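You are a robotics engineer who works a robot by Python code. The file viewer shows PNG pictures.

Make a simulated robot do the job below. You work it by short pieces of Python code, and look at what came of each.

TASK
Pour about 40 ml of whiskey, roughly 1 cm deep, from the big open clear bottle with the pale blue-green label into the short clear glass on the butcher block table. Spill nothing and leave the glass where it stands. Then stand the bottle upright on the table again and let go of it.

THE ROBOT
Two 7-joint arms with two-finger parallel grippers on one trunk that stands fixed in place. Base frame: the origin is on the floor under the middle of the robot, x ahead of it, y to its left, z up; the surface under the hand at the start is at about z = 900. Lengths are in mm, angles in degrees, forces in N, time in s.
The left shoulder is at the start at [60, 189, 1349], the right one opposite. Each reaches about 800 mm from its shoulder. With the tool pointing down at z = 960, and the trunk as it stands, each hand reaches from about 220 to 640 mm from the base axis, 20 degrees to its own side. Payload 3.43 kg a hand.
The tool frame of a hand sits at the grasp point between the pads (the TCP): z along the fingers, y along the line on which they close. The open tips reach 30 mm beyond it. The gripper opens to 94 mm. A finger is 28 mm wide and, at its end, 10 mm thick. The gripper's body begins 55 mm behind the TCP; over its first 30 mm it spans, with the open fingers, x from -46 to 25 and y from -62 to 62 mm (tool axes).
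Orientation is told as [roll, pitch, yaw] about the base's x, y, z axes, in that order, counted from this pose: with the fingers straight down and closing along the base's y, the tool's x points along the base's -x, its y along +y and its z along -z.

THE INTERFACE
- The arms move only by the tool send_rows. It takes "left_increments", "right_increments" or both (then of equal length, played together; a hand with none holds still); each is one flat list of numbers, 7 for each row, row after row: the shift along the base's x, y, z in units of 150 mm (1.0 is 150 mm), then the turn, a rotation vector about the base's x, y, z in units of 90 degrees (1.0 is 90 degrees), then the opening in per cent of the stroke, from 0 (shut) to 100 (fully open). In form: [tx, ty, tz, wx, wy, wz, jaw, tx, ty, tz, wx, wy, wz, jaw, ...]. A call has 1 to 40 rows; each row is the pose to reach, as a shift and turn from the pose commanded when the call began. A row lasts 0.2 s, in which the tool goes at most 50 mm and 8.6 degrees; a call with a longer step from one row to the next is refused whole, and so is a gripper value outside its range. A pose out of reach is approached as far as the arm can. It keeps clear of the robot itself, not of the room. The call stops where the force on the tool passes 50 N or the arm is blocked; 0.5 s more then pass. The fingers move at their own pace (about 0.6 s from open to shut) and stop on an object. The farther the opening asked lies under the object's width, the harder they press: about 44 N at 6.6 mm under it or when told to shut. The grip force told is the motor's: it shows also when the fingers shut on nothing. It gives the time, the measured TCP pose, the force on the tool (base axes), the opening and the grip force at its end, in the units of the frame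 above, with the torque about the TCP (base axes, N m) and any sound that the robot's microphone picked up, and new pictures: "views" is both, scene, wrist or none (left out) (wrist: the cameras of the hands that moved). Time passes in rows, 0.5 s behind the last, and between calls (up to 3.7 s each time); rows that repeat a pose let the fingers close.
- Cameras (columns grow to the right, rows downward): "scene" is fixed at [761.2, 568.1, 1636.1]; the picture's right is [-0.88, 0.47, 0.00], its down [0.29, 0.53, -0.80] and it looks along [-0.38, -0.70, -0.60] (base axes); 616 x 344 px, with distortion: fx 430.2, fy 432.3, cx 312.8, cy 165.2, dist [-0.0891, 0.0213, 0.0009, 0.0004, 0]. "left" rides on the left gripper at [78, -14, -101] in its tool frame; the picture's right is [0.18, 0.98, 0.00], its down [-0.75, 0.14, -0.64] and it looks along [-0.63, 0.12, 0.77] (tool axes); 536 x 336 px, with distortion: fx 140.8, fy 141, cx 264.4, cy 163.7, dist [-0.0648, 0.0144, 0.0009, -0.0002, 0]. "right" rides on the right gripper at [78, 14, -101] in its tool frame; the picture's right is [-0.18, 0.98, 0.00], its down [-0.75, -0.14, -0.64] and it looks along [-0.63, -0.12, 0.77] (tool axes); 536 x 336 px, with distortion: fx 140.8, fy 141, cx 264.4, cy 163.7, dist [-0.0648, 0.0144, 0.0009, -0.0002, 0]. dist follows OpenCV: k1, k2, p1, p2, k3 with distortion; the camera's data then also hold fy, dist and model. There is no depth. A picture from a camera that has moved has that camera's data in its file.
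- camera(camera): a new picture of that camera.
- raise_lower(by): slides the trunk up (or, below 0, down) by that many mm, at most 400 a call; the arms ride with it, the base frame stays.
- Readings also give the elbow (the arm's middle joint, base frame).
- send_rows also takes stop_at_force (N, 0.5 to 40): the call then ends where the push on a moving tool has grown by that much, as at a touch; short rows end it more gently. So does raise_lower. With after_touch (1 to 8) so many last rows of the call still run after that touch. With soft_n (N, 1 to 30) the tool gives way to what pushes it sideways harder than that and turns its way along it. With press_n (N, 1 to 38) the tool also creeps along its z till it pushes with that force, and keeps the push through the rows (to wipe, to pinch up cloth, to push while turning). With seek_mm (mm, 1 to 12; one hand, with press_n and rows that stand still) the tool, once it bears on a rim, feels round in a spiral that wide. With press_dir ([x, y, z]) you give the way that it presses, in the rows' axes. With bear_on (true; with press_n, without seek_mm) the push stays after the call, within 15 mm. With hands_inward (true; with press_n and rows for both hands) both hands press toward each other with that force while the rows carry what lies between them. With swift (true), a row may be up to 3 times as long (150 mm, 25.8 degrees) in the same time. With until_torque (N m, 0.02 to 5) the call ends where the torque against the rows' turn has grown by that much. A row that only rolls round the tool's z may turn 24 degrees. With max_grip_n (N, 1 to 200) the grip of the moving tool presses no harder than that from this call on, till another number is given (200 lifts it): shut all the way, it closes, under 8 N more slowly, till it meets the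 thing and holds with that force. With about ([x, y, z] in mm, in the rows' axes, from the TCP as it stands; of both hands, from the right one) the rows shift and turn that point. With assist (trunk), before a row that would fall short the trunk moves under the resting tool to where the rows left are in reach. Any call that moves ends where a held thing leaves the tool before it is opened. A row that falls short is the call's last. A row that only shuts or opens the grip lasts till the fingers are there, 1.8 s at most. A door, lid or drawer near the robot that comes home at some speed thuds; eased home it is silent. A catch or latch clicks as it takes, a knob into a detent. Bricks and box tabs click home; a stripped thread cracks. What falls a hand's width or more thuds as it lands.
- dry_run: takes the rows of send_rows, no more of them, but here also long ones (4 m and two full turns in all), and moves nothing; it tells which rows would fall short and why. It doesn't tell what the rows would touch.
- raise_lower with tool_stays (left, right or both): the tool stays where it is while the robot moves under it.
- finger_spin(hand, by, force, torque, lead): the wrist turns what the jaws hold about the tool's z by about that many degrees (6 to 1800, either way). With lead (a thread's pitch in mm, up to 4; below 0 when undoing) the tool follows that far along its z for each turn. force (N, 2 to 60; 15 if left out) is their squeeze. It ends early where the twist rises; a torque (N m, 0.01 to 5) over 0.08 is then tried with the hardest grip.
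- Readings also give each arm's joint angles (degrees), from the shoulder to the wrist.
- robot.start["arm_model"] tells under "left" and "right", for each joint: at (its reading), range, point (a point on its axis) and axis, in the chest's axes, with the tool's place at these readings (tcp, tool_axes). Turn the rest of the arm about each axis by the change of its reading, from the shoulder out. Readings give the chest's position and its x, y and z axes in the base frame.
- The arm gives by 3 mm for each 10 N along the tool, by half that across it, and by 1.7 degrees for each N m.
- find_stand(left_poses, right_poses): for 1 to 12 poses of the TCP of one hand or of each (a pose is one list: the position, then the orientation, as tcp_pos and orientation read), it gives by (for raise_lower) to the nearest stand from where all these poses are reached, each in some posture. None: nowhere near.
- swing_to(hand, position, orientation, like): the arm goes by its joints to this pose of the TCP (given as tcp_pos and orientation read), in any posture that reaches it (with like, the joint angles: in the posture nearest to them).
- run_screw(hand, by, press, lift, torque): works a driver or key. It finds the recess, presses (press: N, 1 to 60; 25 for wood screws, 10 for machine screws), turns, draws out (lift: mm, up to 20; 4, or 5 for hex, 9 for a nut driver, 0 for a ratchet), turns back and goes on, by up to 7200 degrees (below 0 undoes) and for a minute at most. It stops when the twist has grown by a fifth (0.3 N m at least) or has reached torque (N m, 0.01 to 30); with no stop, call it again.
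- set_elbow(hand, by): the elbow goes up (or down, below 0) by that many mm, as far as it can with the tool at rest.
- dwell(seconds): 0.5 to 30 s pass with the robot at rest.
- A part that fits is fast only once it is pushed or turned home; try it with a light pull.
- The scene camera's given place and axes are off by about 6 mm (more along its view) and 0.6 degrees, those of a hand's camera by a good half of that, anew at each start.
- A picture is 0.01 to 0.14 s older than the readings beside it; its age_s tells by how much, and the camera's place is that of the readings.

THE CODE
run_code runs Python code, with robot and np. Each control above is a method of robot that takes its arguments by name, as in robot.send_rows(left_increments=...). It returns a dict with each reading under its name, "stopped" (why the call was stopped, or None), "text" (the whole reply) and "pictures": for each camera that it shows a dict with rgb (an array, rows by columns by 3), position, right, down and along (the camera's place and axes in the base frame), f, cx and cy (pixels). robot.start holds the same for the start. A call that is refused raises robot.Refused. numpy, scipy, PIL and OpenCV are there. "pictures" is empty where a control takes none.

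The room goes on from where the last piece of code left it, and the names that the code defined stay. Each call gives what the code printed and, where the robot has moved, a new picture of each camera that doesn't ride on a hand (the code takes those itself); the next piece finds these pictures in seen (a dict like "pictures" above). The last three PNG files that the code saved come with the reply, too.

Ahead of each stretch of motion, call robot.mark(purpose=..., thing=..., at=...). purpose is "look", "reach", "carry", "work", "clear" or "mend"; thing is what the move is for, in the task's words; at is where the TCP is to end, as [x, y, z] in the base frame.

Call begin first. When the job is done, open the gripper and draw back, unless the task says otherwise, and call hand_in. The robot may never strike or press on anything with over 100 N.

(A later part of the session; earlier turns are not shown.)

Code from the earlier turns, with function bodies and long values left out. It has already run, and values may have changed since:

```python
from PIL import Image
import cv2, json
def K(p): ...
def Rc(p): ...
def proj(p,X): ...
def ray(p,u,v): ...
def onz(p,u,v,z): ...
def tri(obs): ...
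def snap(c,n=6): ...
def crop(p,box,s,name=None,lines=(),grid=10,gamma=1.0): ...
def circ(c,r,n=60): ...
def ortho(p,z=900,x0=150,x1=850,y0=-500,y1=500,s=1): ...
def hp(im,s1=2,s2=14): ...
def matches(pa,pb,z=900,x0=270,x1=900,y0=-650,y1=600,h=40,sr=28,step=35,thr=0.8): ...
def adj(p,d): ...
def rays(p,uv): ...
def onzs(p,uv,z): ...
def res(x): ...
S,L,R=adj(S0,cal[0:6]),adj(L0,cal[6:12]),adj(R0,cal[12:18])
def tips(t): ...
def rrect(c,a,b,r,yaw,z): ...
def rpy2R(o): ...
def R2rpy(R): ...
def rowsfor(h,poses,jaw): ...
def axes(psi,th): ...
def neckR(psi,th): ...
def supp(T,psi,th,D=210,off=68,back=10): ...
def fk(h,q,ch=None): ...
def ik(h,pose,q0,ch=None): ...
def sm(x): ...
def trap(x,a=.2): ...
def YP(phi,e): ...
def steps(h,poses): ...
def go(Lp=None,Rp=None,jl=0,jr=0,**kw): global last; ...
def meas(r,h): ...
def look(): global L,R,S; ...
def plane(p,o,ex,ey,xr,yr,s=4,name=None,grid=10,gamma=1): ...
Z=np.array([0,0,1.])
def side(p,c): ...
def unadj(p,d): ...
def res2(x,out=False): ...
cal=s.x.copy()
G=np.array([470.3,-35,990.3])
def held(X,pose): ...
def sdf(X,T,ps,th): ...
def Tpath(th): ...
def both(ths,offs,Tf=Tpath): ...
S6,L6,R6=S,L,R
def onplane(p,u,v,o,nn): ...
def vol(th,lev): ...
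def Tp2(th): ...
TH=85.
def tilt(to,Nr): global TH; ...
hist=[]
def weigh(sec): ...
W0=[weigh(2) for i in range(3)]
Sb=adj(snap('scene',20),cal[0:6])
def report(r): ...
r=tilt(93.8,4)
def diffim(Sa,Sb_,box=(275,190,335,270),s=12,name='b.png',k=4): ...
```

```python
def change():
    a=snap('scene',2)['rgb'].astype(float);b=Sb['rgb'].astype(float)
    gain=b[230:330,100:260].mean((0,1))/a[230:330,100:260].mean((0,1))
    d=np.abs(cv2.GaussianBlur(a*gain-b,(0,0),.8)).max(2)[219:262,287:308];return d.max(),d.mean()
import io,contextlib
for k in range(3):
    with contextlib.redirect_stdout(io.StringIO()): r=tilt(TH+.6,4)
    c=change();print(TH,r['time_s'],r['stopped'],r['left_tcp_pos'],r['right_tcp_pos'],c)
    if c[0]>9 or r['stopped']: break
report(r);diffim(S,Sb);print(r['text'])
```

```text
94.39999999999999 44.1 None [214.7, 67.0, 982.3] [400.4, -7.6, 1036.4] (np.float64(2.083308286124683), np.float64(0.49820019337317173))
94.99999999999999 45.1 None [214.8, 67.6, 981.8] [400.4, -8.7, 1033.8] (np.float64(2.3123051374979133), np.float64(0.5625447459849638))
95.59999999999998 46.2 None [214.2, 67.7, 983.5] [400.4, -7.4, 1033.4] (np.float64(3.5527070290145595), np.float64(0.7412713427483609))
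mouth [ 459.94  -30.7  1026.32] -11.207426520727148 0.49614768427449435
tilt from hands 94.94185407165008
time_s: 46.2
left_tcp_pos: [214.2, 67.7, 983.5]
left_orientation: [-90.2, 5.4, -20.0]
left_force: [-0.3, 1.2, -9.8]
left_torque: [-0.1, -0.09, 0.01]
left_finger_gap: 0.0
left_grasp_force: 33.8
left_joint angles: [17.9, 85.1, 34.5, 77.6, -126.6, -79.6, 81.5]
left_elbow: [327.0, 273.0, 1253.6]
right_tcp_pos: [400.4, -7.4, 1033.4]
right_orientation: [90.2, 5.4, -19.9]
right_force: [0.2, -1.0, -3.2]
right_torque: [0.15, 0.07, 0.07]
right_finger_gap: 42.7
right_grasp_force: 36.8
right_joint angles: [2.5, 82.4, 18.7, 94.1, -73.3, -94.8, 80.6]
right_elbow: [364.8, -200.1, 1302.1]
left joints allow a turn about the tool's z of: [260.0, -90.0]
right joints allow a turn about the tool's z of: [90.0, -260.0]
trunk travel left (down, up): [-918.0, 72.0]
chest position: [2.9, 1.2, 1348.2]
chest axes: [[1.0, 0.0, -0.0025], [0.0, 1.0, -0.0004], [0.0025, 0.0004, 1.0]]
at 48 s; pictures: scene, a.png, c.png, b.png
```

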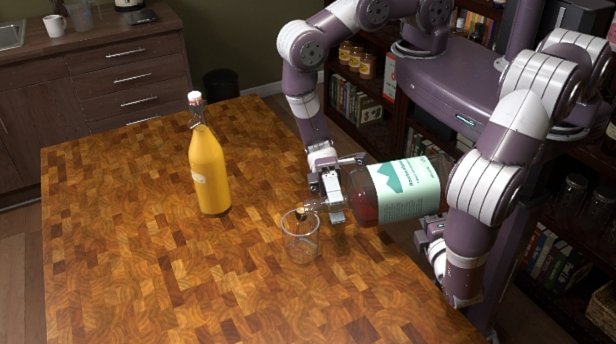

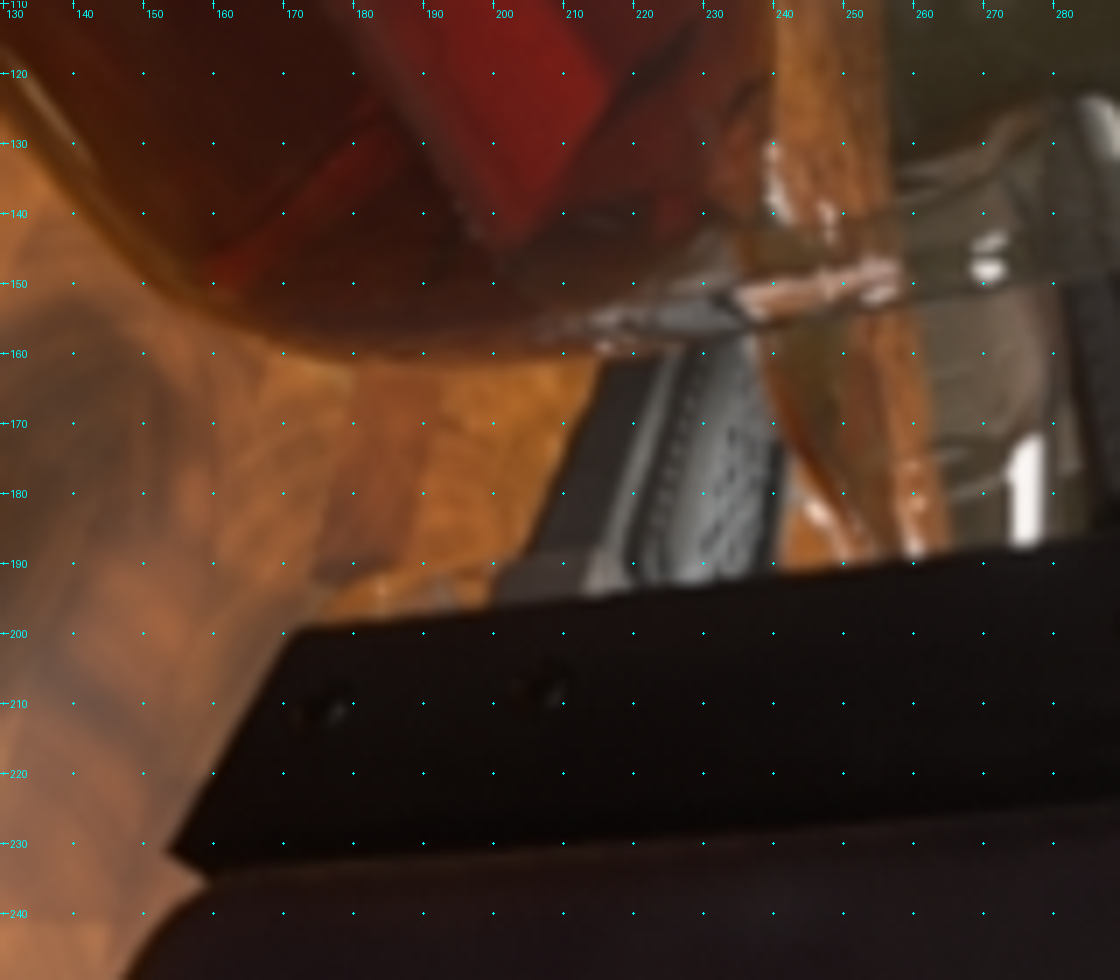

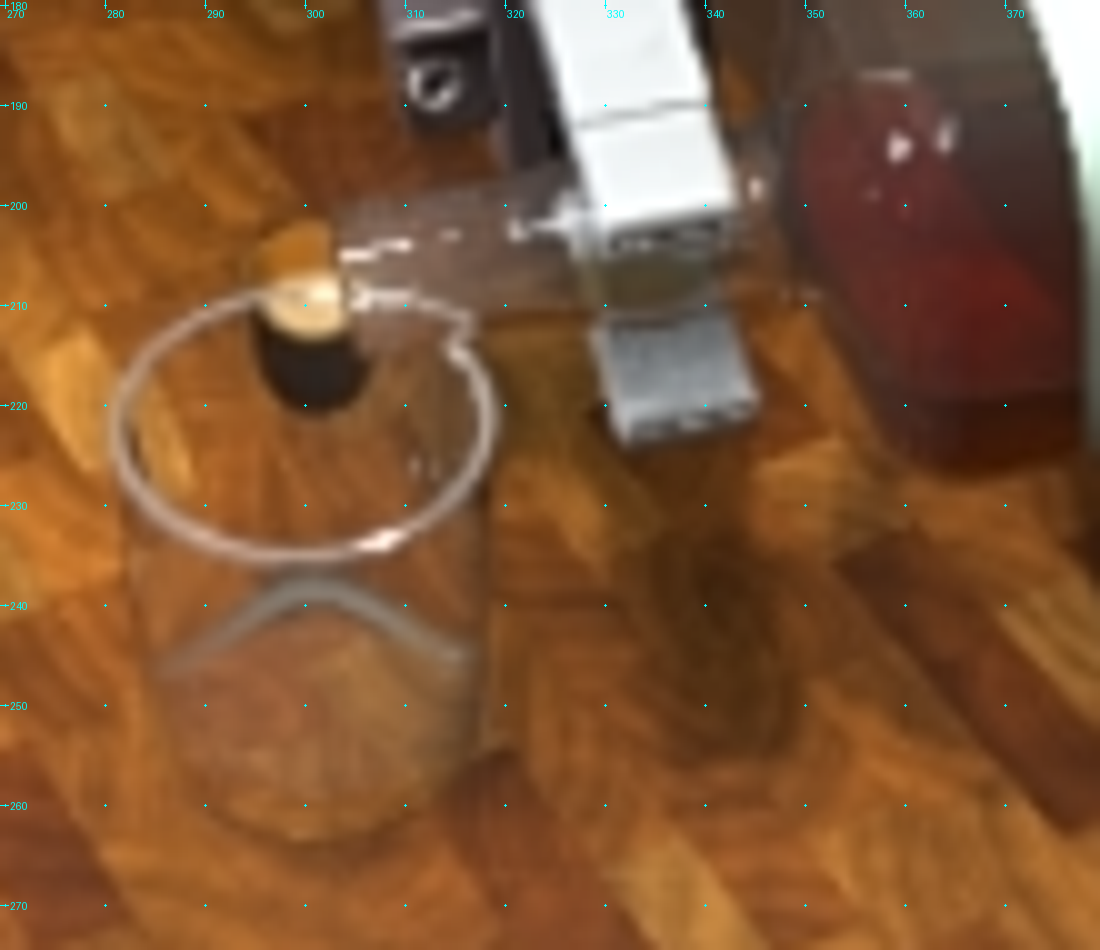

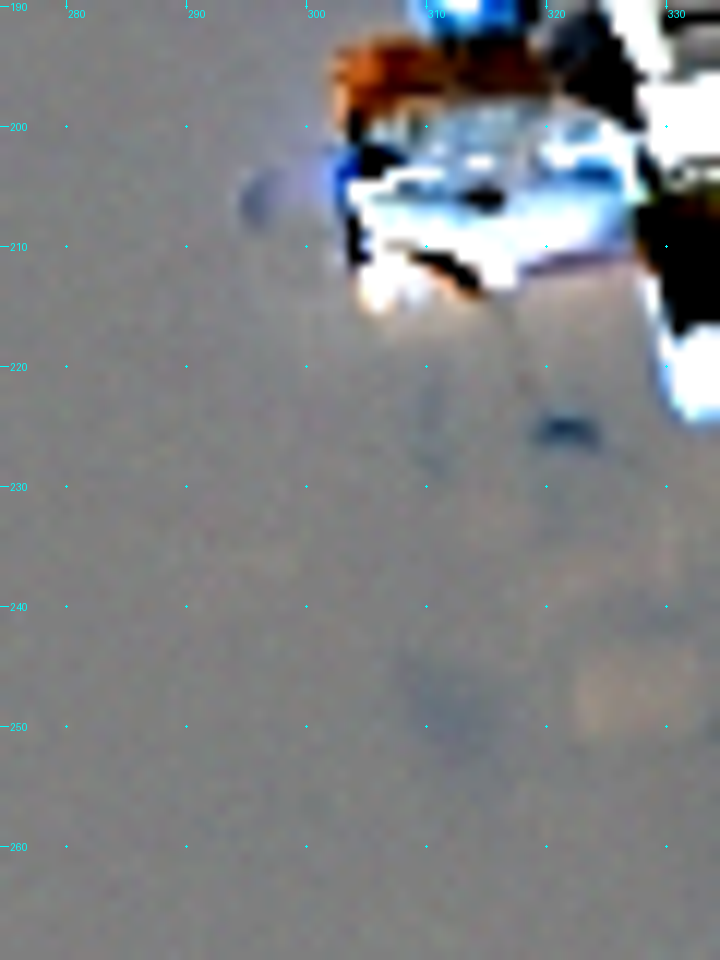

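```python
for k in range(2):
    with contextlib.redirect_stdout(io.StringIO()): r=tilt(TH+.5,4)
    c=change();print(TH,r['time_s'],r['stopped'],r['left_tcp_pos'],r['right_tcp_pos'],c)
    if c[0]>9 or r['stopped']: break
def look(k=1):
    global S,L,R
    S,L,R=adj(snap('scene',k),cal[0:6]),adj(snap('left',k),cal[6:12]),adj(snap('right',k),cal[12:18])
report(r);diffim(S,Sb)
```

```text
96.09999999999998 48.7 None [212.0, 66.8, 985.8] [400.3, -8.1, 1035.1] (np.float64(61.04107066051658), np.float64(13.56717386135965))
mouth [ 459.79  -31.38 1027.56] -11.113860631267826 -0.190482366894155
tilt from hands 95.06767094600633
at 49 s; pictures: scene, a.png, c.png, b.png
```

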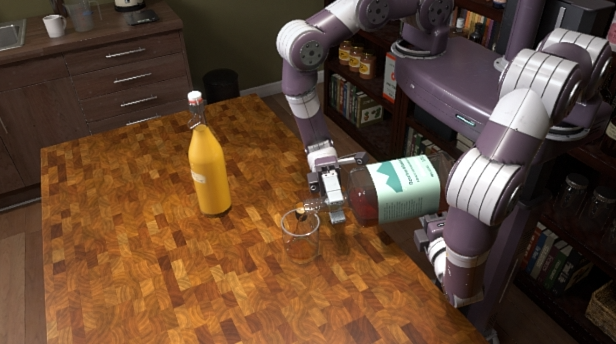

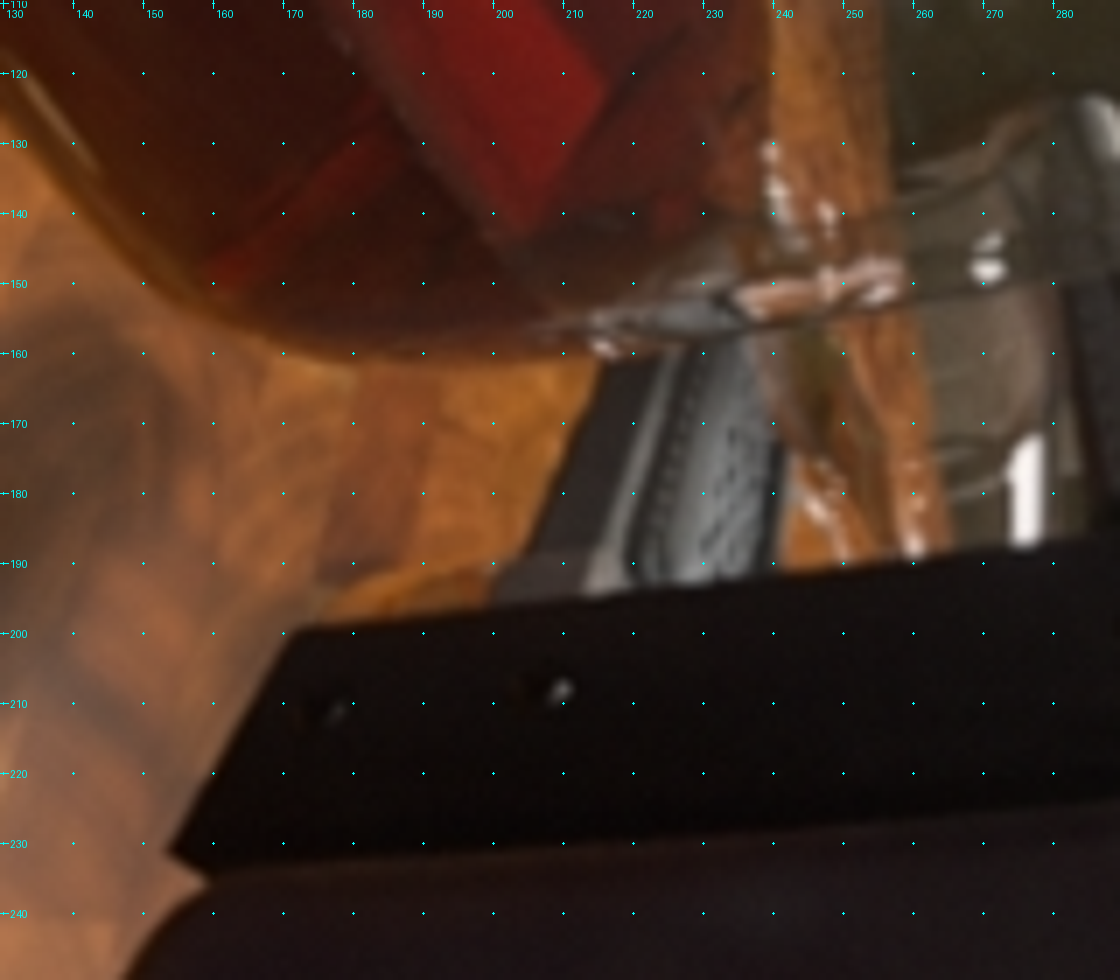

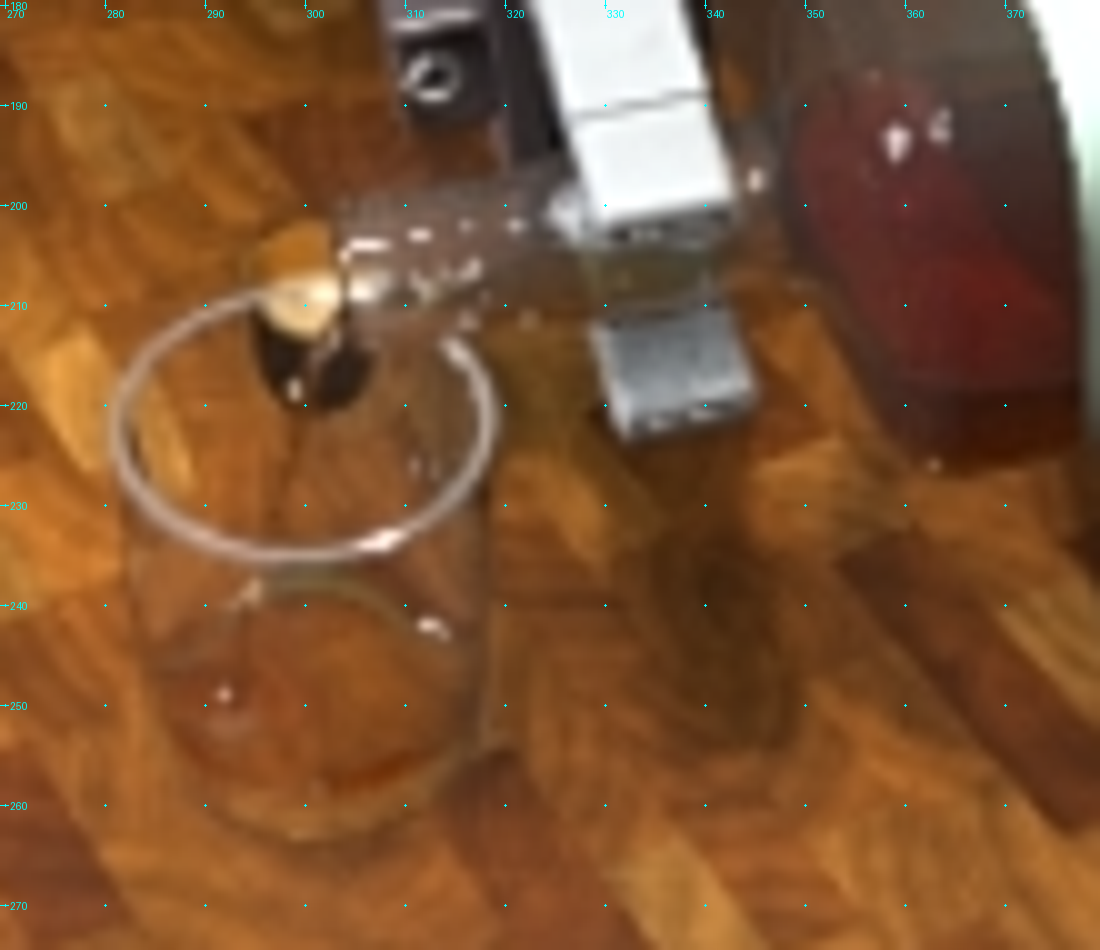

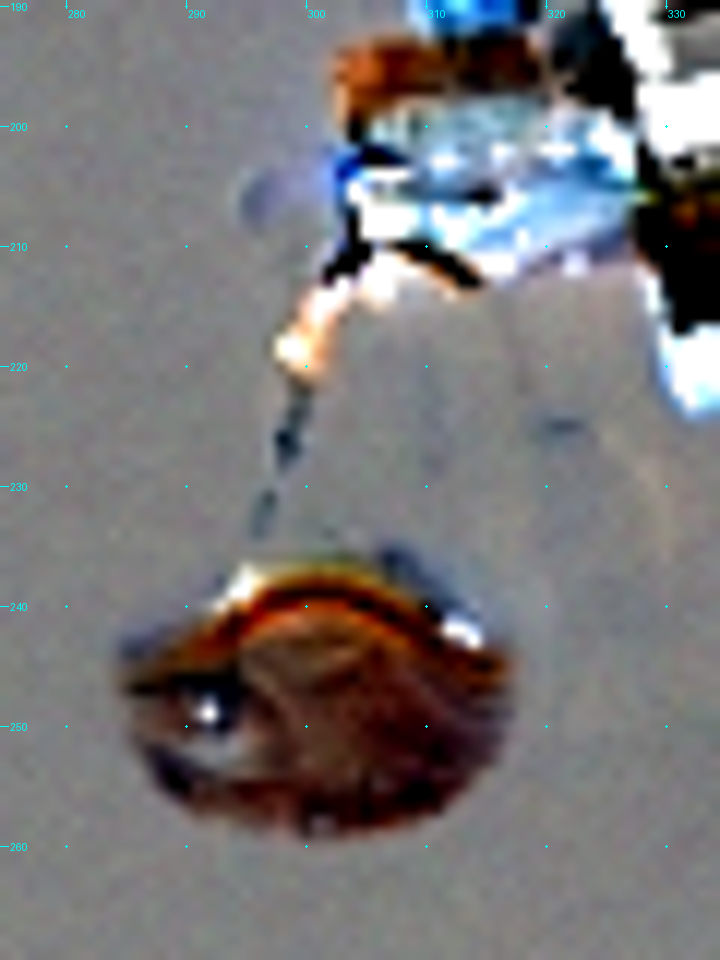

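```python
Sflow1=S
Sflow2=adj(snap('scene',1),cal[0:6])
r=tilt(93.0,3)
Sflow3=adj(snap('scene',1),cal[0:6])
W1=[weigh(2),weigh(4)]
look(8);Sm1=S;Rm1=R;Lm1=L;rm1=r
ims=[crop(q,(278,195,324,270),9) for q in(Sflow1,Sflow2,Sflow3,S)]
Image.fromarray(np.hstack([np.array(i) for i in ims])).save('a.png')
diffim(S,Sb);crop(R,(130,110,290,250),7,'c.png')
```

```text
time_s: 53.8
left_tcp_pos: [215.5, 66.2, 980.6]
left_orientation: [-90.3, 2.7, -20.1]
left_force: [-1.0, -0.3, -8.2]
left_torque: [-0.02, -0.08, -0.01]
left_finger_gap: 0.0
left_grasp_force: 33.7
left_joint angles: [17.3, 85.9, 34.2, 76.4, -126.3, -80.4, 79.4]
left_elbow: [326.5, 271.9, 1252.1]
right_tcp_pos: [399.7, -8.6, 1040.6]
right_orientation: [89.9, 2.7, -20.2]
right_force: [0.3, 0.0, -3.5]
right_torque: [0.09, -0.15, 0.03]
right_finger_gap: 42.7
right_grasp_force: 37.3
right_joint angles: [2.7, 80.8, 19.4, 95.5, -73.2, -94.6, 77.6]
right_elbow: [365.6, -204.8, 1313.1]
left joints allow a turn about the tool's z of: [260.0, -90.0]
right joints allow a turn about the tool's z of: [90.0, -260.0]
trunk travel left (down, up): [-918.0, 72.0]
chest position: [2.8, 1.2, 1348.2]
chest axes: [[1.0, 0.0, -0.0024], [0.0, 1.0, -0.0003], [0.0024, 0.0003, 1.0]]
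55.9 [-0.27  0.52 -8.71] [ 0.68 -0.44 -3.93] [  0.41   0.08 -12.64] [215.7, 66.2, 980.6] [399.9, -8.6, 1040.6]
60.0 [-0.66  0.38 -8.59] [ 0.53 -0.25 -4.16] [ -0.13   0.13 -12.75] [215.7, 66.2, 980.6] [399.9, -8.6, 1040.6]
at 60 s; pictures: scene, a.png, b.png, c.png
```

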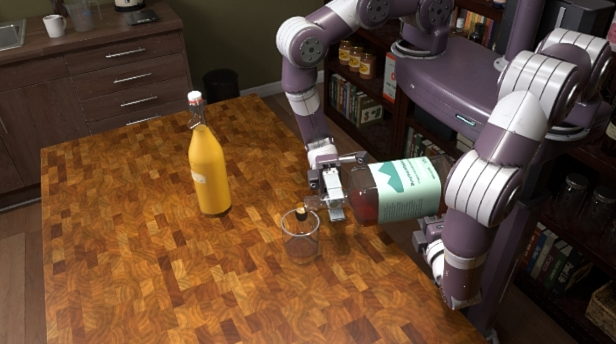

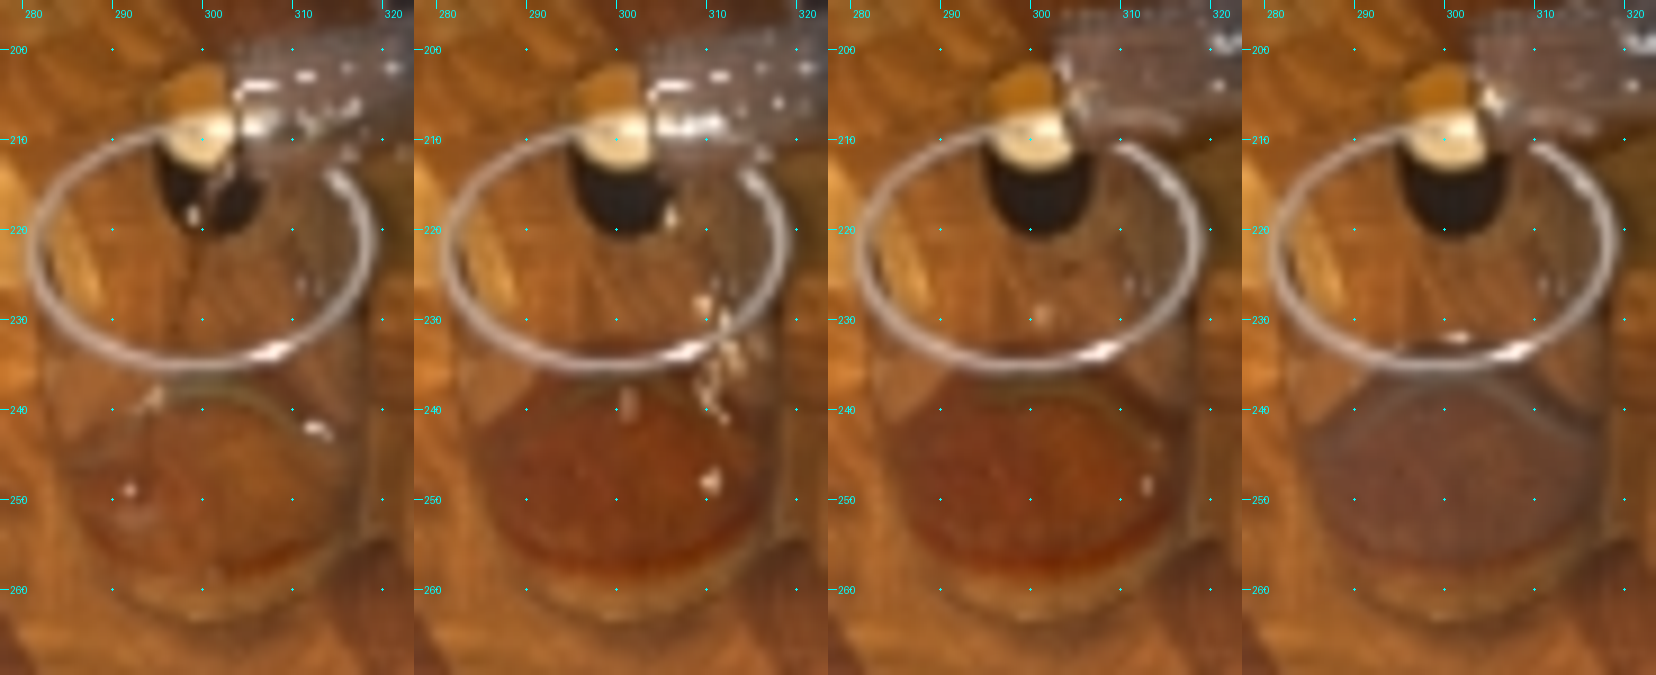

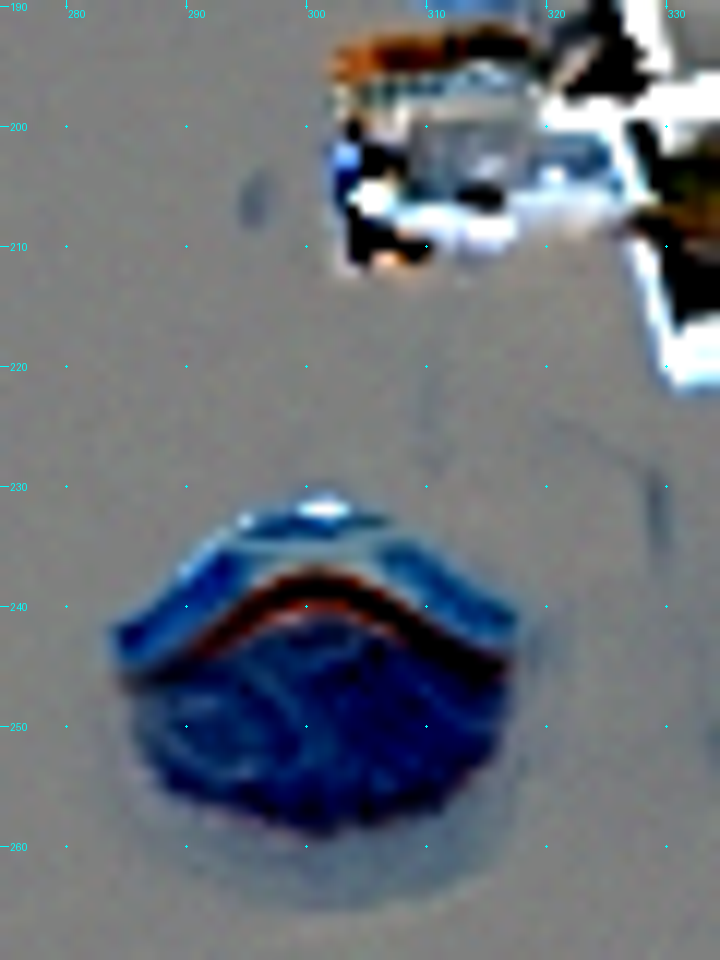

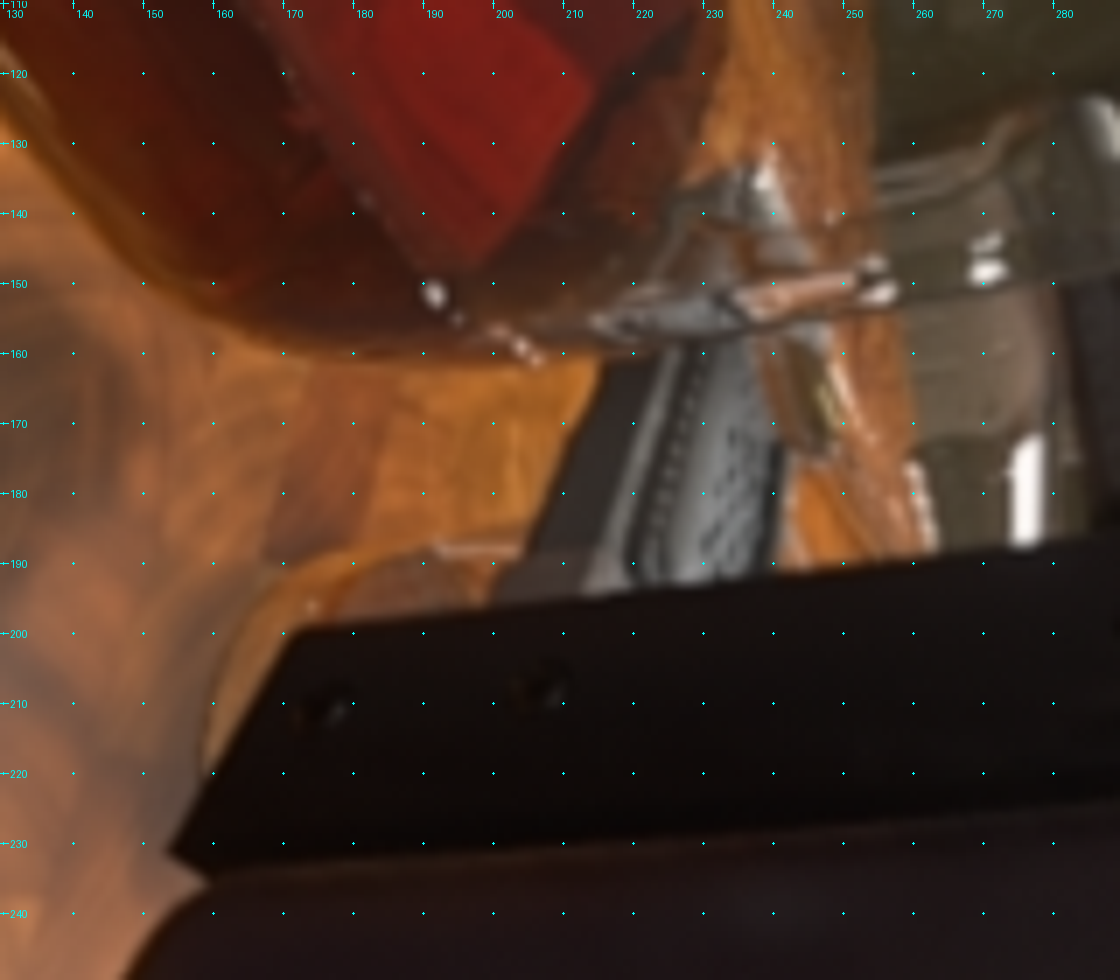

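```python
ims=[];ims2=[]
for (rr_,Lq,Rq) in[(hist[0][1],hist[0][3],hist[0][4]),(rm1,Lm1,Rm1)]:
    Tm,Rm=meas(rr_,'right');Tl,Rl=meas(rr_,'left')
    ims.append(np.array(plane(Rq,Tm-50*Rm[:,2],-Rm[:,0],Rm[:,1],(-86,-44),(-42,-8),20,grid=2,gamma=.6)))
    ims2.append(np.array(plane(Lq,Tl-42*Rl[:,2],-Rl[:,0],-Rl[:,1],(-46,-4),(28,62),20,grid=2,gamma=.6)))
Image.fromarray(np.vstack([np.hstack(ims),np.hstack(ims2)])).save('a.png')
ims=[crop(q,(280,226,322,268),19,lines=l) for q,l in((Sb,[circ([G[0],G[1],911],35.5)]),(Sm1,[circ([G[0],G[1],921],36)]))]
Image.fromarray(np.hstack([np.array(i) for i in ims])).save('b.png')
for v in range(229,265): print(v,Sb['rgb'][v,298:304].mean(0).round(),Sflow1['rgb'][v,298:304].mean(0).round(),Sflow3['rgb'][v,298:304].mean(0).round(),Sm1['rgb'][v,298:304].mean(0).round())
diffim(Sm1,hist[0][2],(250,190,400,310),8,'c.png')
```

```text
229 [146.  86.  40.] [145.  86.  41.] [157.  99.  54.] [144.  86.  41.]
230 [144.  84.  39.] [143.  85.  40.] [153.  95.  51.] [139.  82.  40.]
231 [140.  82.  38.] [139.  82.  38.] [140.  84.  42.] [135.  84.  47.]
232 [135.  79.  38.] [134.  79.  38.] [125.  70.  33.] [158. 116.  87.]
233 [130.  80.  44.] [128.  79.  43.] [106.  57.  29.] [100.  66.  45.]
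234 [139.  99.  73.] [136.  98.  72.] [115.  77.  58.] [110.  84.  70.]
235 [179. 151. 133.] [178. 151. 132.] [177. 150. 136.] [172. 153. 142.]
236 [124.  99.  84.] [118.  94.  74.] [112.  87.  68.] [117.  99.  87.]
237 [107.  88.  74.] [109.  85.  56.] [95. 65. 37.] [102.  80.  64.]
238 [123. 111.  99.] [118.  91.  57.] [102.  67.  34.] [98. 70. 52.]
239 [134. 122. 110.] [110.  73.  40.] [100.  56.  23.] [100.  66.  47.]
240 [118.  97.  80.] [117.  70.  36.] [110.  58.  25.] [106.  67.  48.]
241 [120.  86.  62.] [129.  74.  38.] [118.  60.  26.] [110.  69.  49.]
242 [138.  94.  64.] [136.  78.  40.] [120.  60.  25.] [111.  68.  47.]
243 [148.  99.  66.] [135.  76.  35.] [121.  60.  26.] [113.  70.  48.]
244 [146.  95.  58.] [138.  77.  35.] [120.  58.  24.] [115.  71.  49.]
245 [149.  97.  59.] [140.  79.  36.] [118.  56.  23.] [114.  70.  48.]
246 [154. 102.  62.] [138.  77.  34.] [118.  55.  22.] [112.  68.  46.]
247 [153. 100.  61.] [135.  74.  32.] [117.  54.  21.] [111.  68.  46.]
248 [148.  95.  57.] [134.  73.  32.] [119.  54.  21.] [112.  68.  47.]
249 [148.  95.  57.] [136.  72.  32.] [121.  55.  22.] [112.  68.  46.]
250 [149.  94.  57.] [138.  74.  33.] [122.  56.  22.] [112.  67.  46.]
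251 [151.  95.  57.] [138.  74.  33.] [122.  56.  23.] [111.  67.  46.]
252 [150.  95.  57.] [137.  74.  32.] [122.  57.  22.] [112.  68.  46.]
253 [150.  96.  56.] [136.  74.  32.] [123.  60.  26.] [114.  70.  47.]
254 [150.  98.  57.] [137.  75.  32.] [120.  59.  26.] [115.  71.  48.]
255 [153. 101.  60.] [135.  73.  30.] [116.  54.  22.] [112.  69.  47.]
256 [154. 102.  60.] [133.  71.  29.] [117.  50.  18.] [109.  65.  43.]
257 [152. 100.  58.] [130.  69.  28.] [118.  46.  10.] [110.  62.  37.]
258 [150.  97.  56.] [135.  75.  33.] [130.  57.  15.] [120.  68.  37.]
259 [149.  95.  52.] [140.  81.  37.] [140.  72.  24.] [130.  76.  40.]
260 [145.  89.  42.] [146.  86.  39.] [148.  86.  36.] [134.  80.  38.]
261 [154.  96.  46.] [154.  97.  46.] [155.  96.  46.] [141.  88.  44.]
262 [151.  96.  46.] [151.  95.  46.] [151.  95.  46.] [140.  88.  44.]
263 [146.  94.  49.] [146.  94.  49.] [146.  94.  49.] [137.  88.  48.]
264 [121.  71.  32.] [120.  71.  31.] [120.  71.  32.] [113.  67.  31.]
at 60 s; pictures: a.png, b.png, c.png
```

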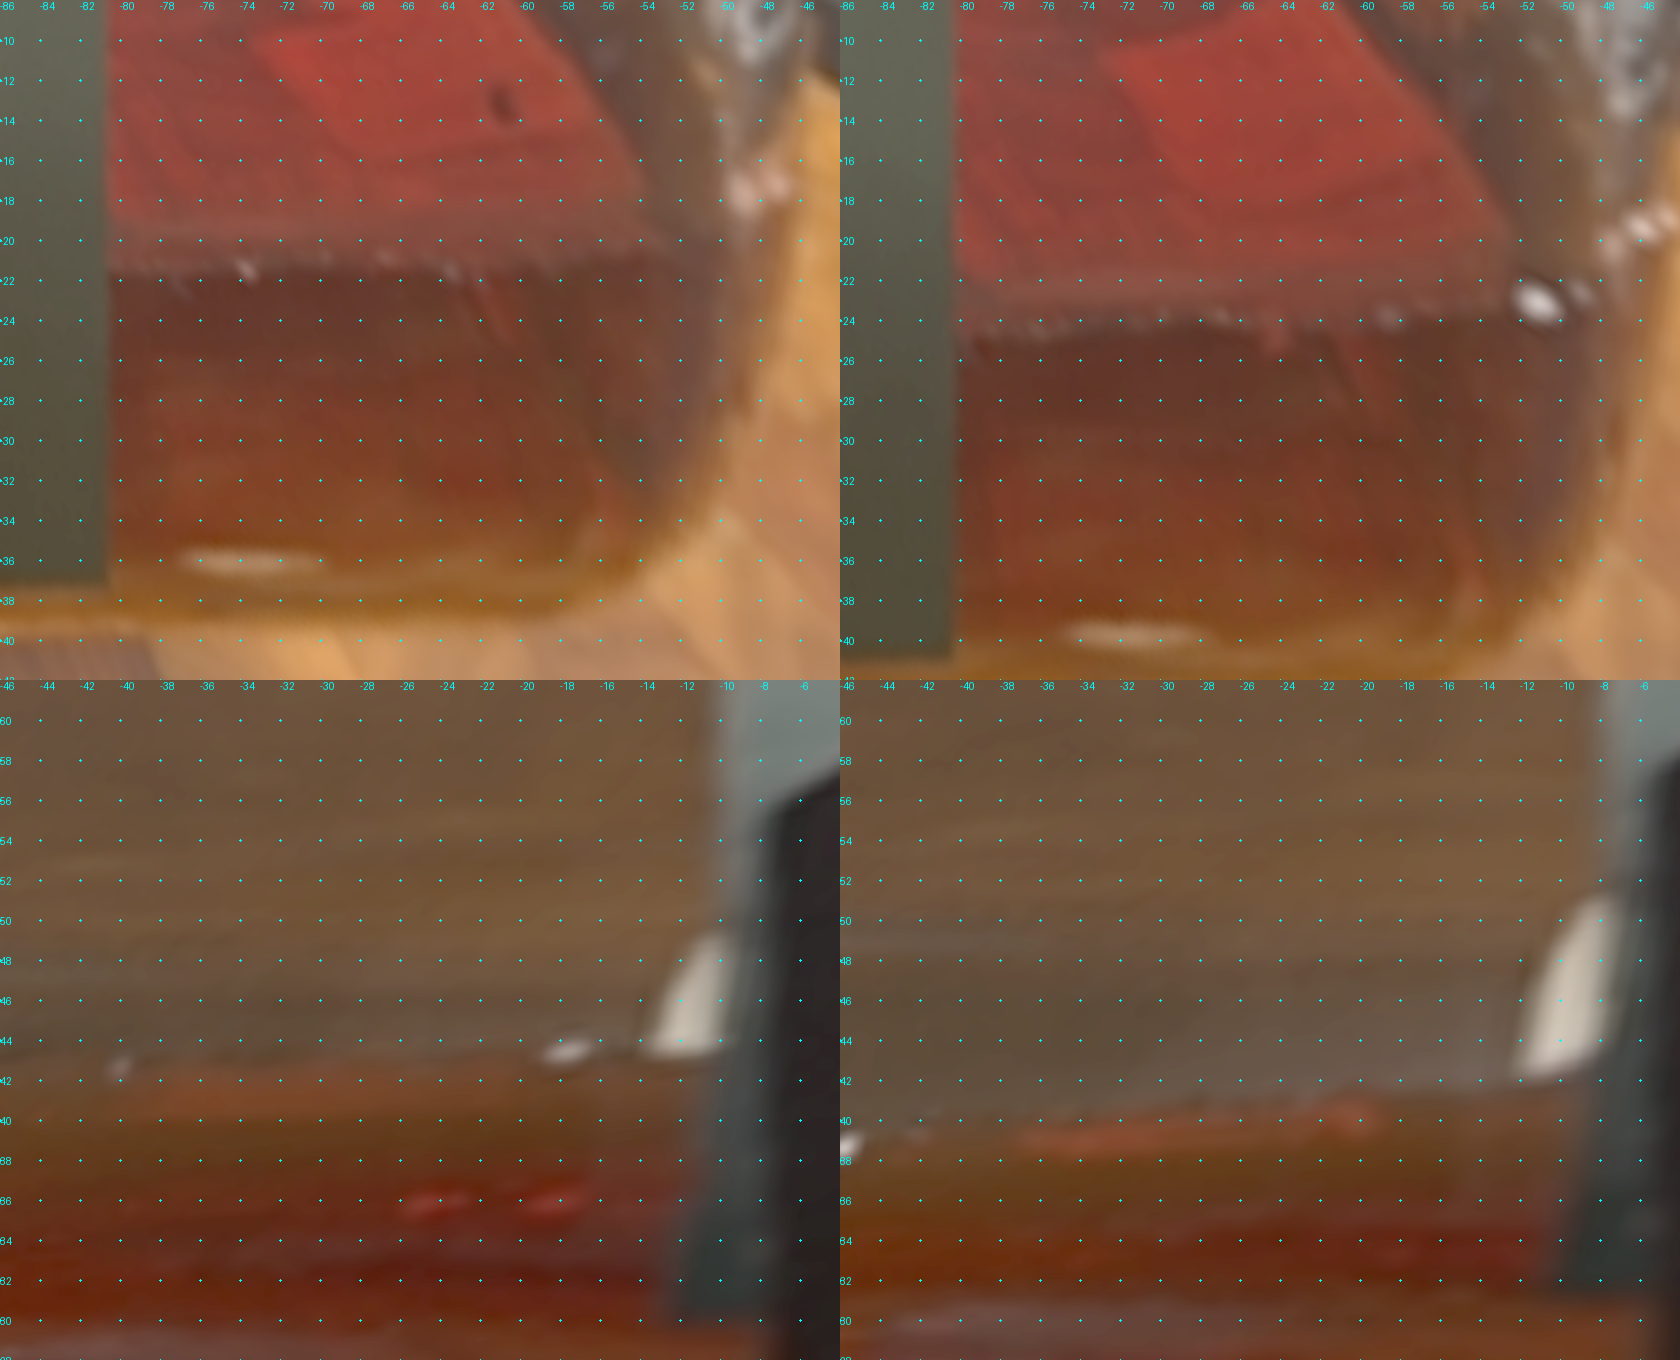

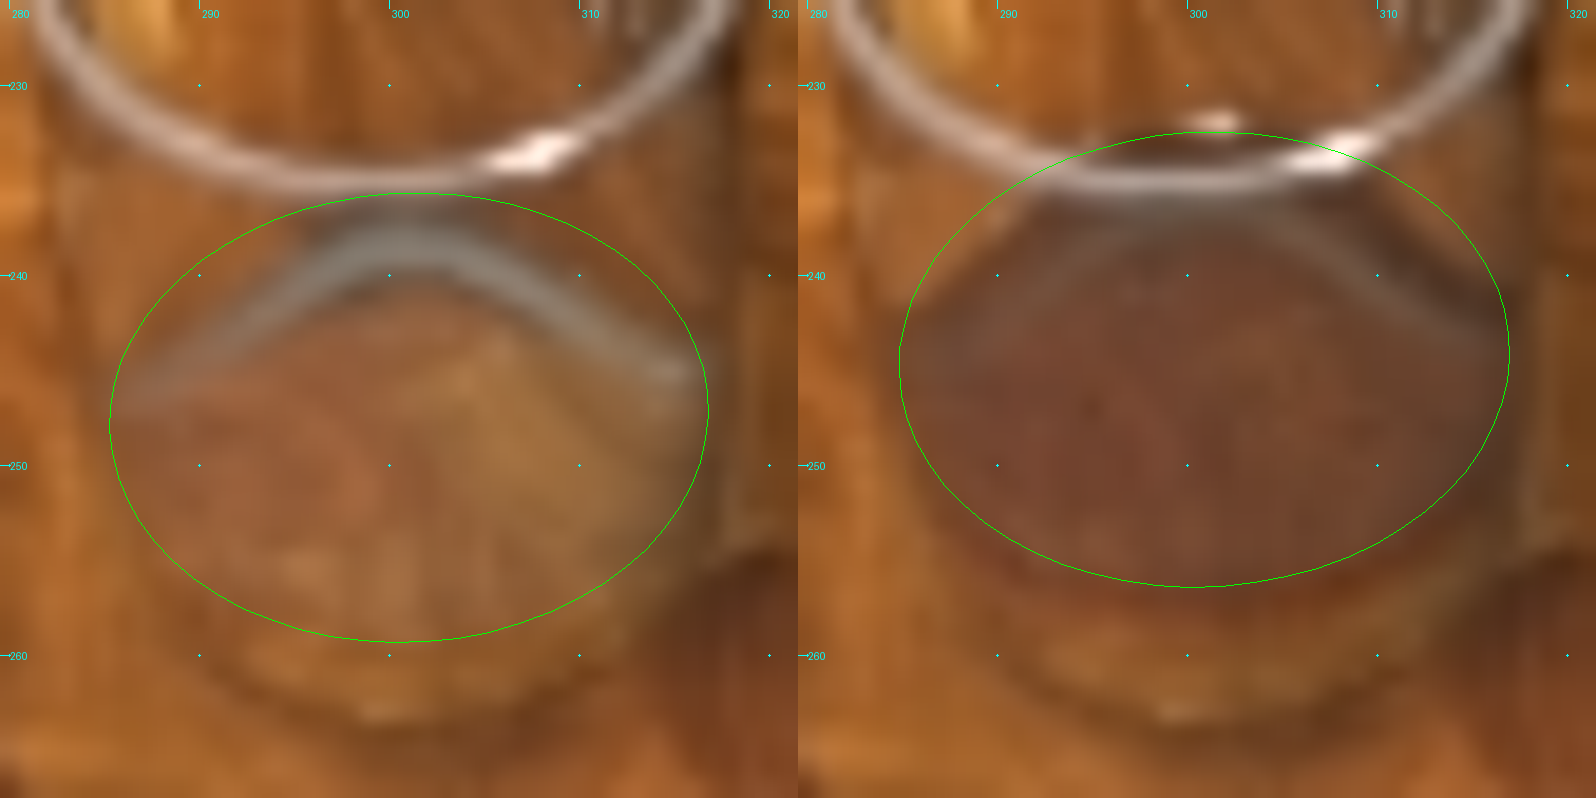

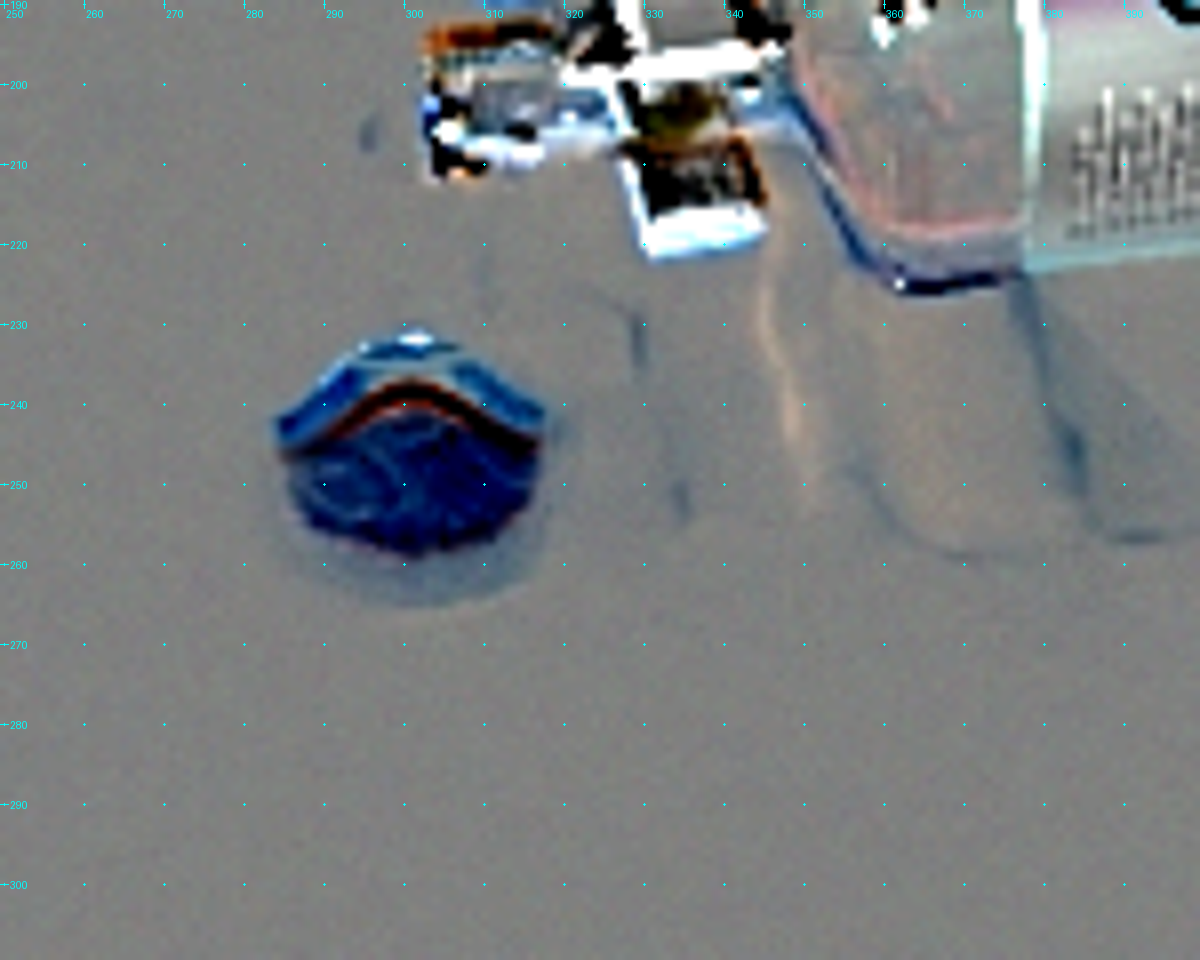

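```python
r=tilt(85,7)
look(4);R7=R;r7=r
ims=[crop(q,(108,176,178,248),12,lines=l) for q,l in((R6,[]),(R7,[]))]
Image.fromarray(np.hstack([np.array(i) for i in ims])).save('a.png')
ims=[]
for q in (R6,R7):
    d=np.r_[(G-q['position'])[:2],0];d/=np.linalg.norm(d);e=np.cross(d,Z)
    ims.append(np.vstack([np.array(plane(q,np.r_[G[:2],0]+s_*d,e,Z,(-45,45),(885,935),9,grid=5)) for s_ in(-36,36)]))
Image.fromarray(np.hstack(ims)).save('b.png')
crop(R,(0,0,536,336),3,'c.png',grid=20)
```

```text
time_s: 61.6
left_tcp_pos: [222.4, 61.8, 992.6]
left_orientation: [-90.3, -5.0, -19.8]
left_force: [1.4, 1.1, -7.6]
left_torque: [-0.08, -0.14, 0.04]
left_finger_gap: 0.0
left_grasp_force: 34.5
left_joint angles: [15.9, 83.0, 35.4, 77.8, -124.8, -80.9, 71.7]
left_elbow: [332.7, 264.9, 1261.5]
right_tcp_pos: [397.8, -8.7, 1080.1]
right_orientation: [89.8, -5.5, -19.9]
right_force: [-1.6, -0.8, -5.0]
right_torque: [-0.05, -0.25, 0.21]
right_finger_gap: 42.7
right_grasp_force: 36.9
right_joint angles: [2.8, 72.5, 21.4, 102.3, -73.5, -94.6, 68.8]
right_elbow: [368.7, -206.0, 1349.9]
left joints allow a turn about the tool's z of: [250.0, -100.0]
right joints allow a turn about the tool's z of: [100.0, -250.0]
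trunk travel left (down, up): [-918.0, 72.0]
chest position: [2.8, 1.1, 1348.2]
chest axes: [[1.0, 0.0, -0.0024], [0.0, 1.0, -0.0003], [0.0024, 0.0003, 1.0]]
at 62 s; pictures: scene, a.png, b.png, c.png
```

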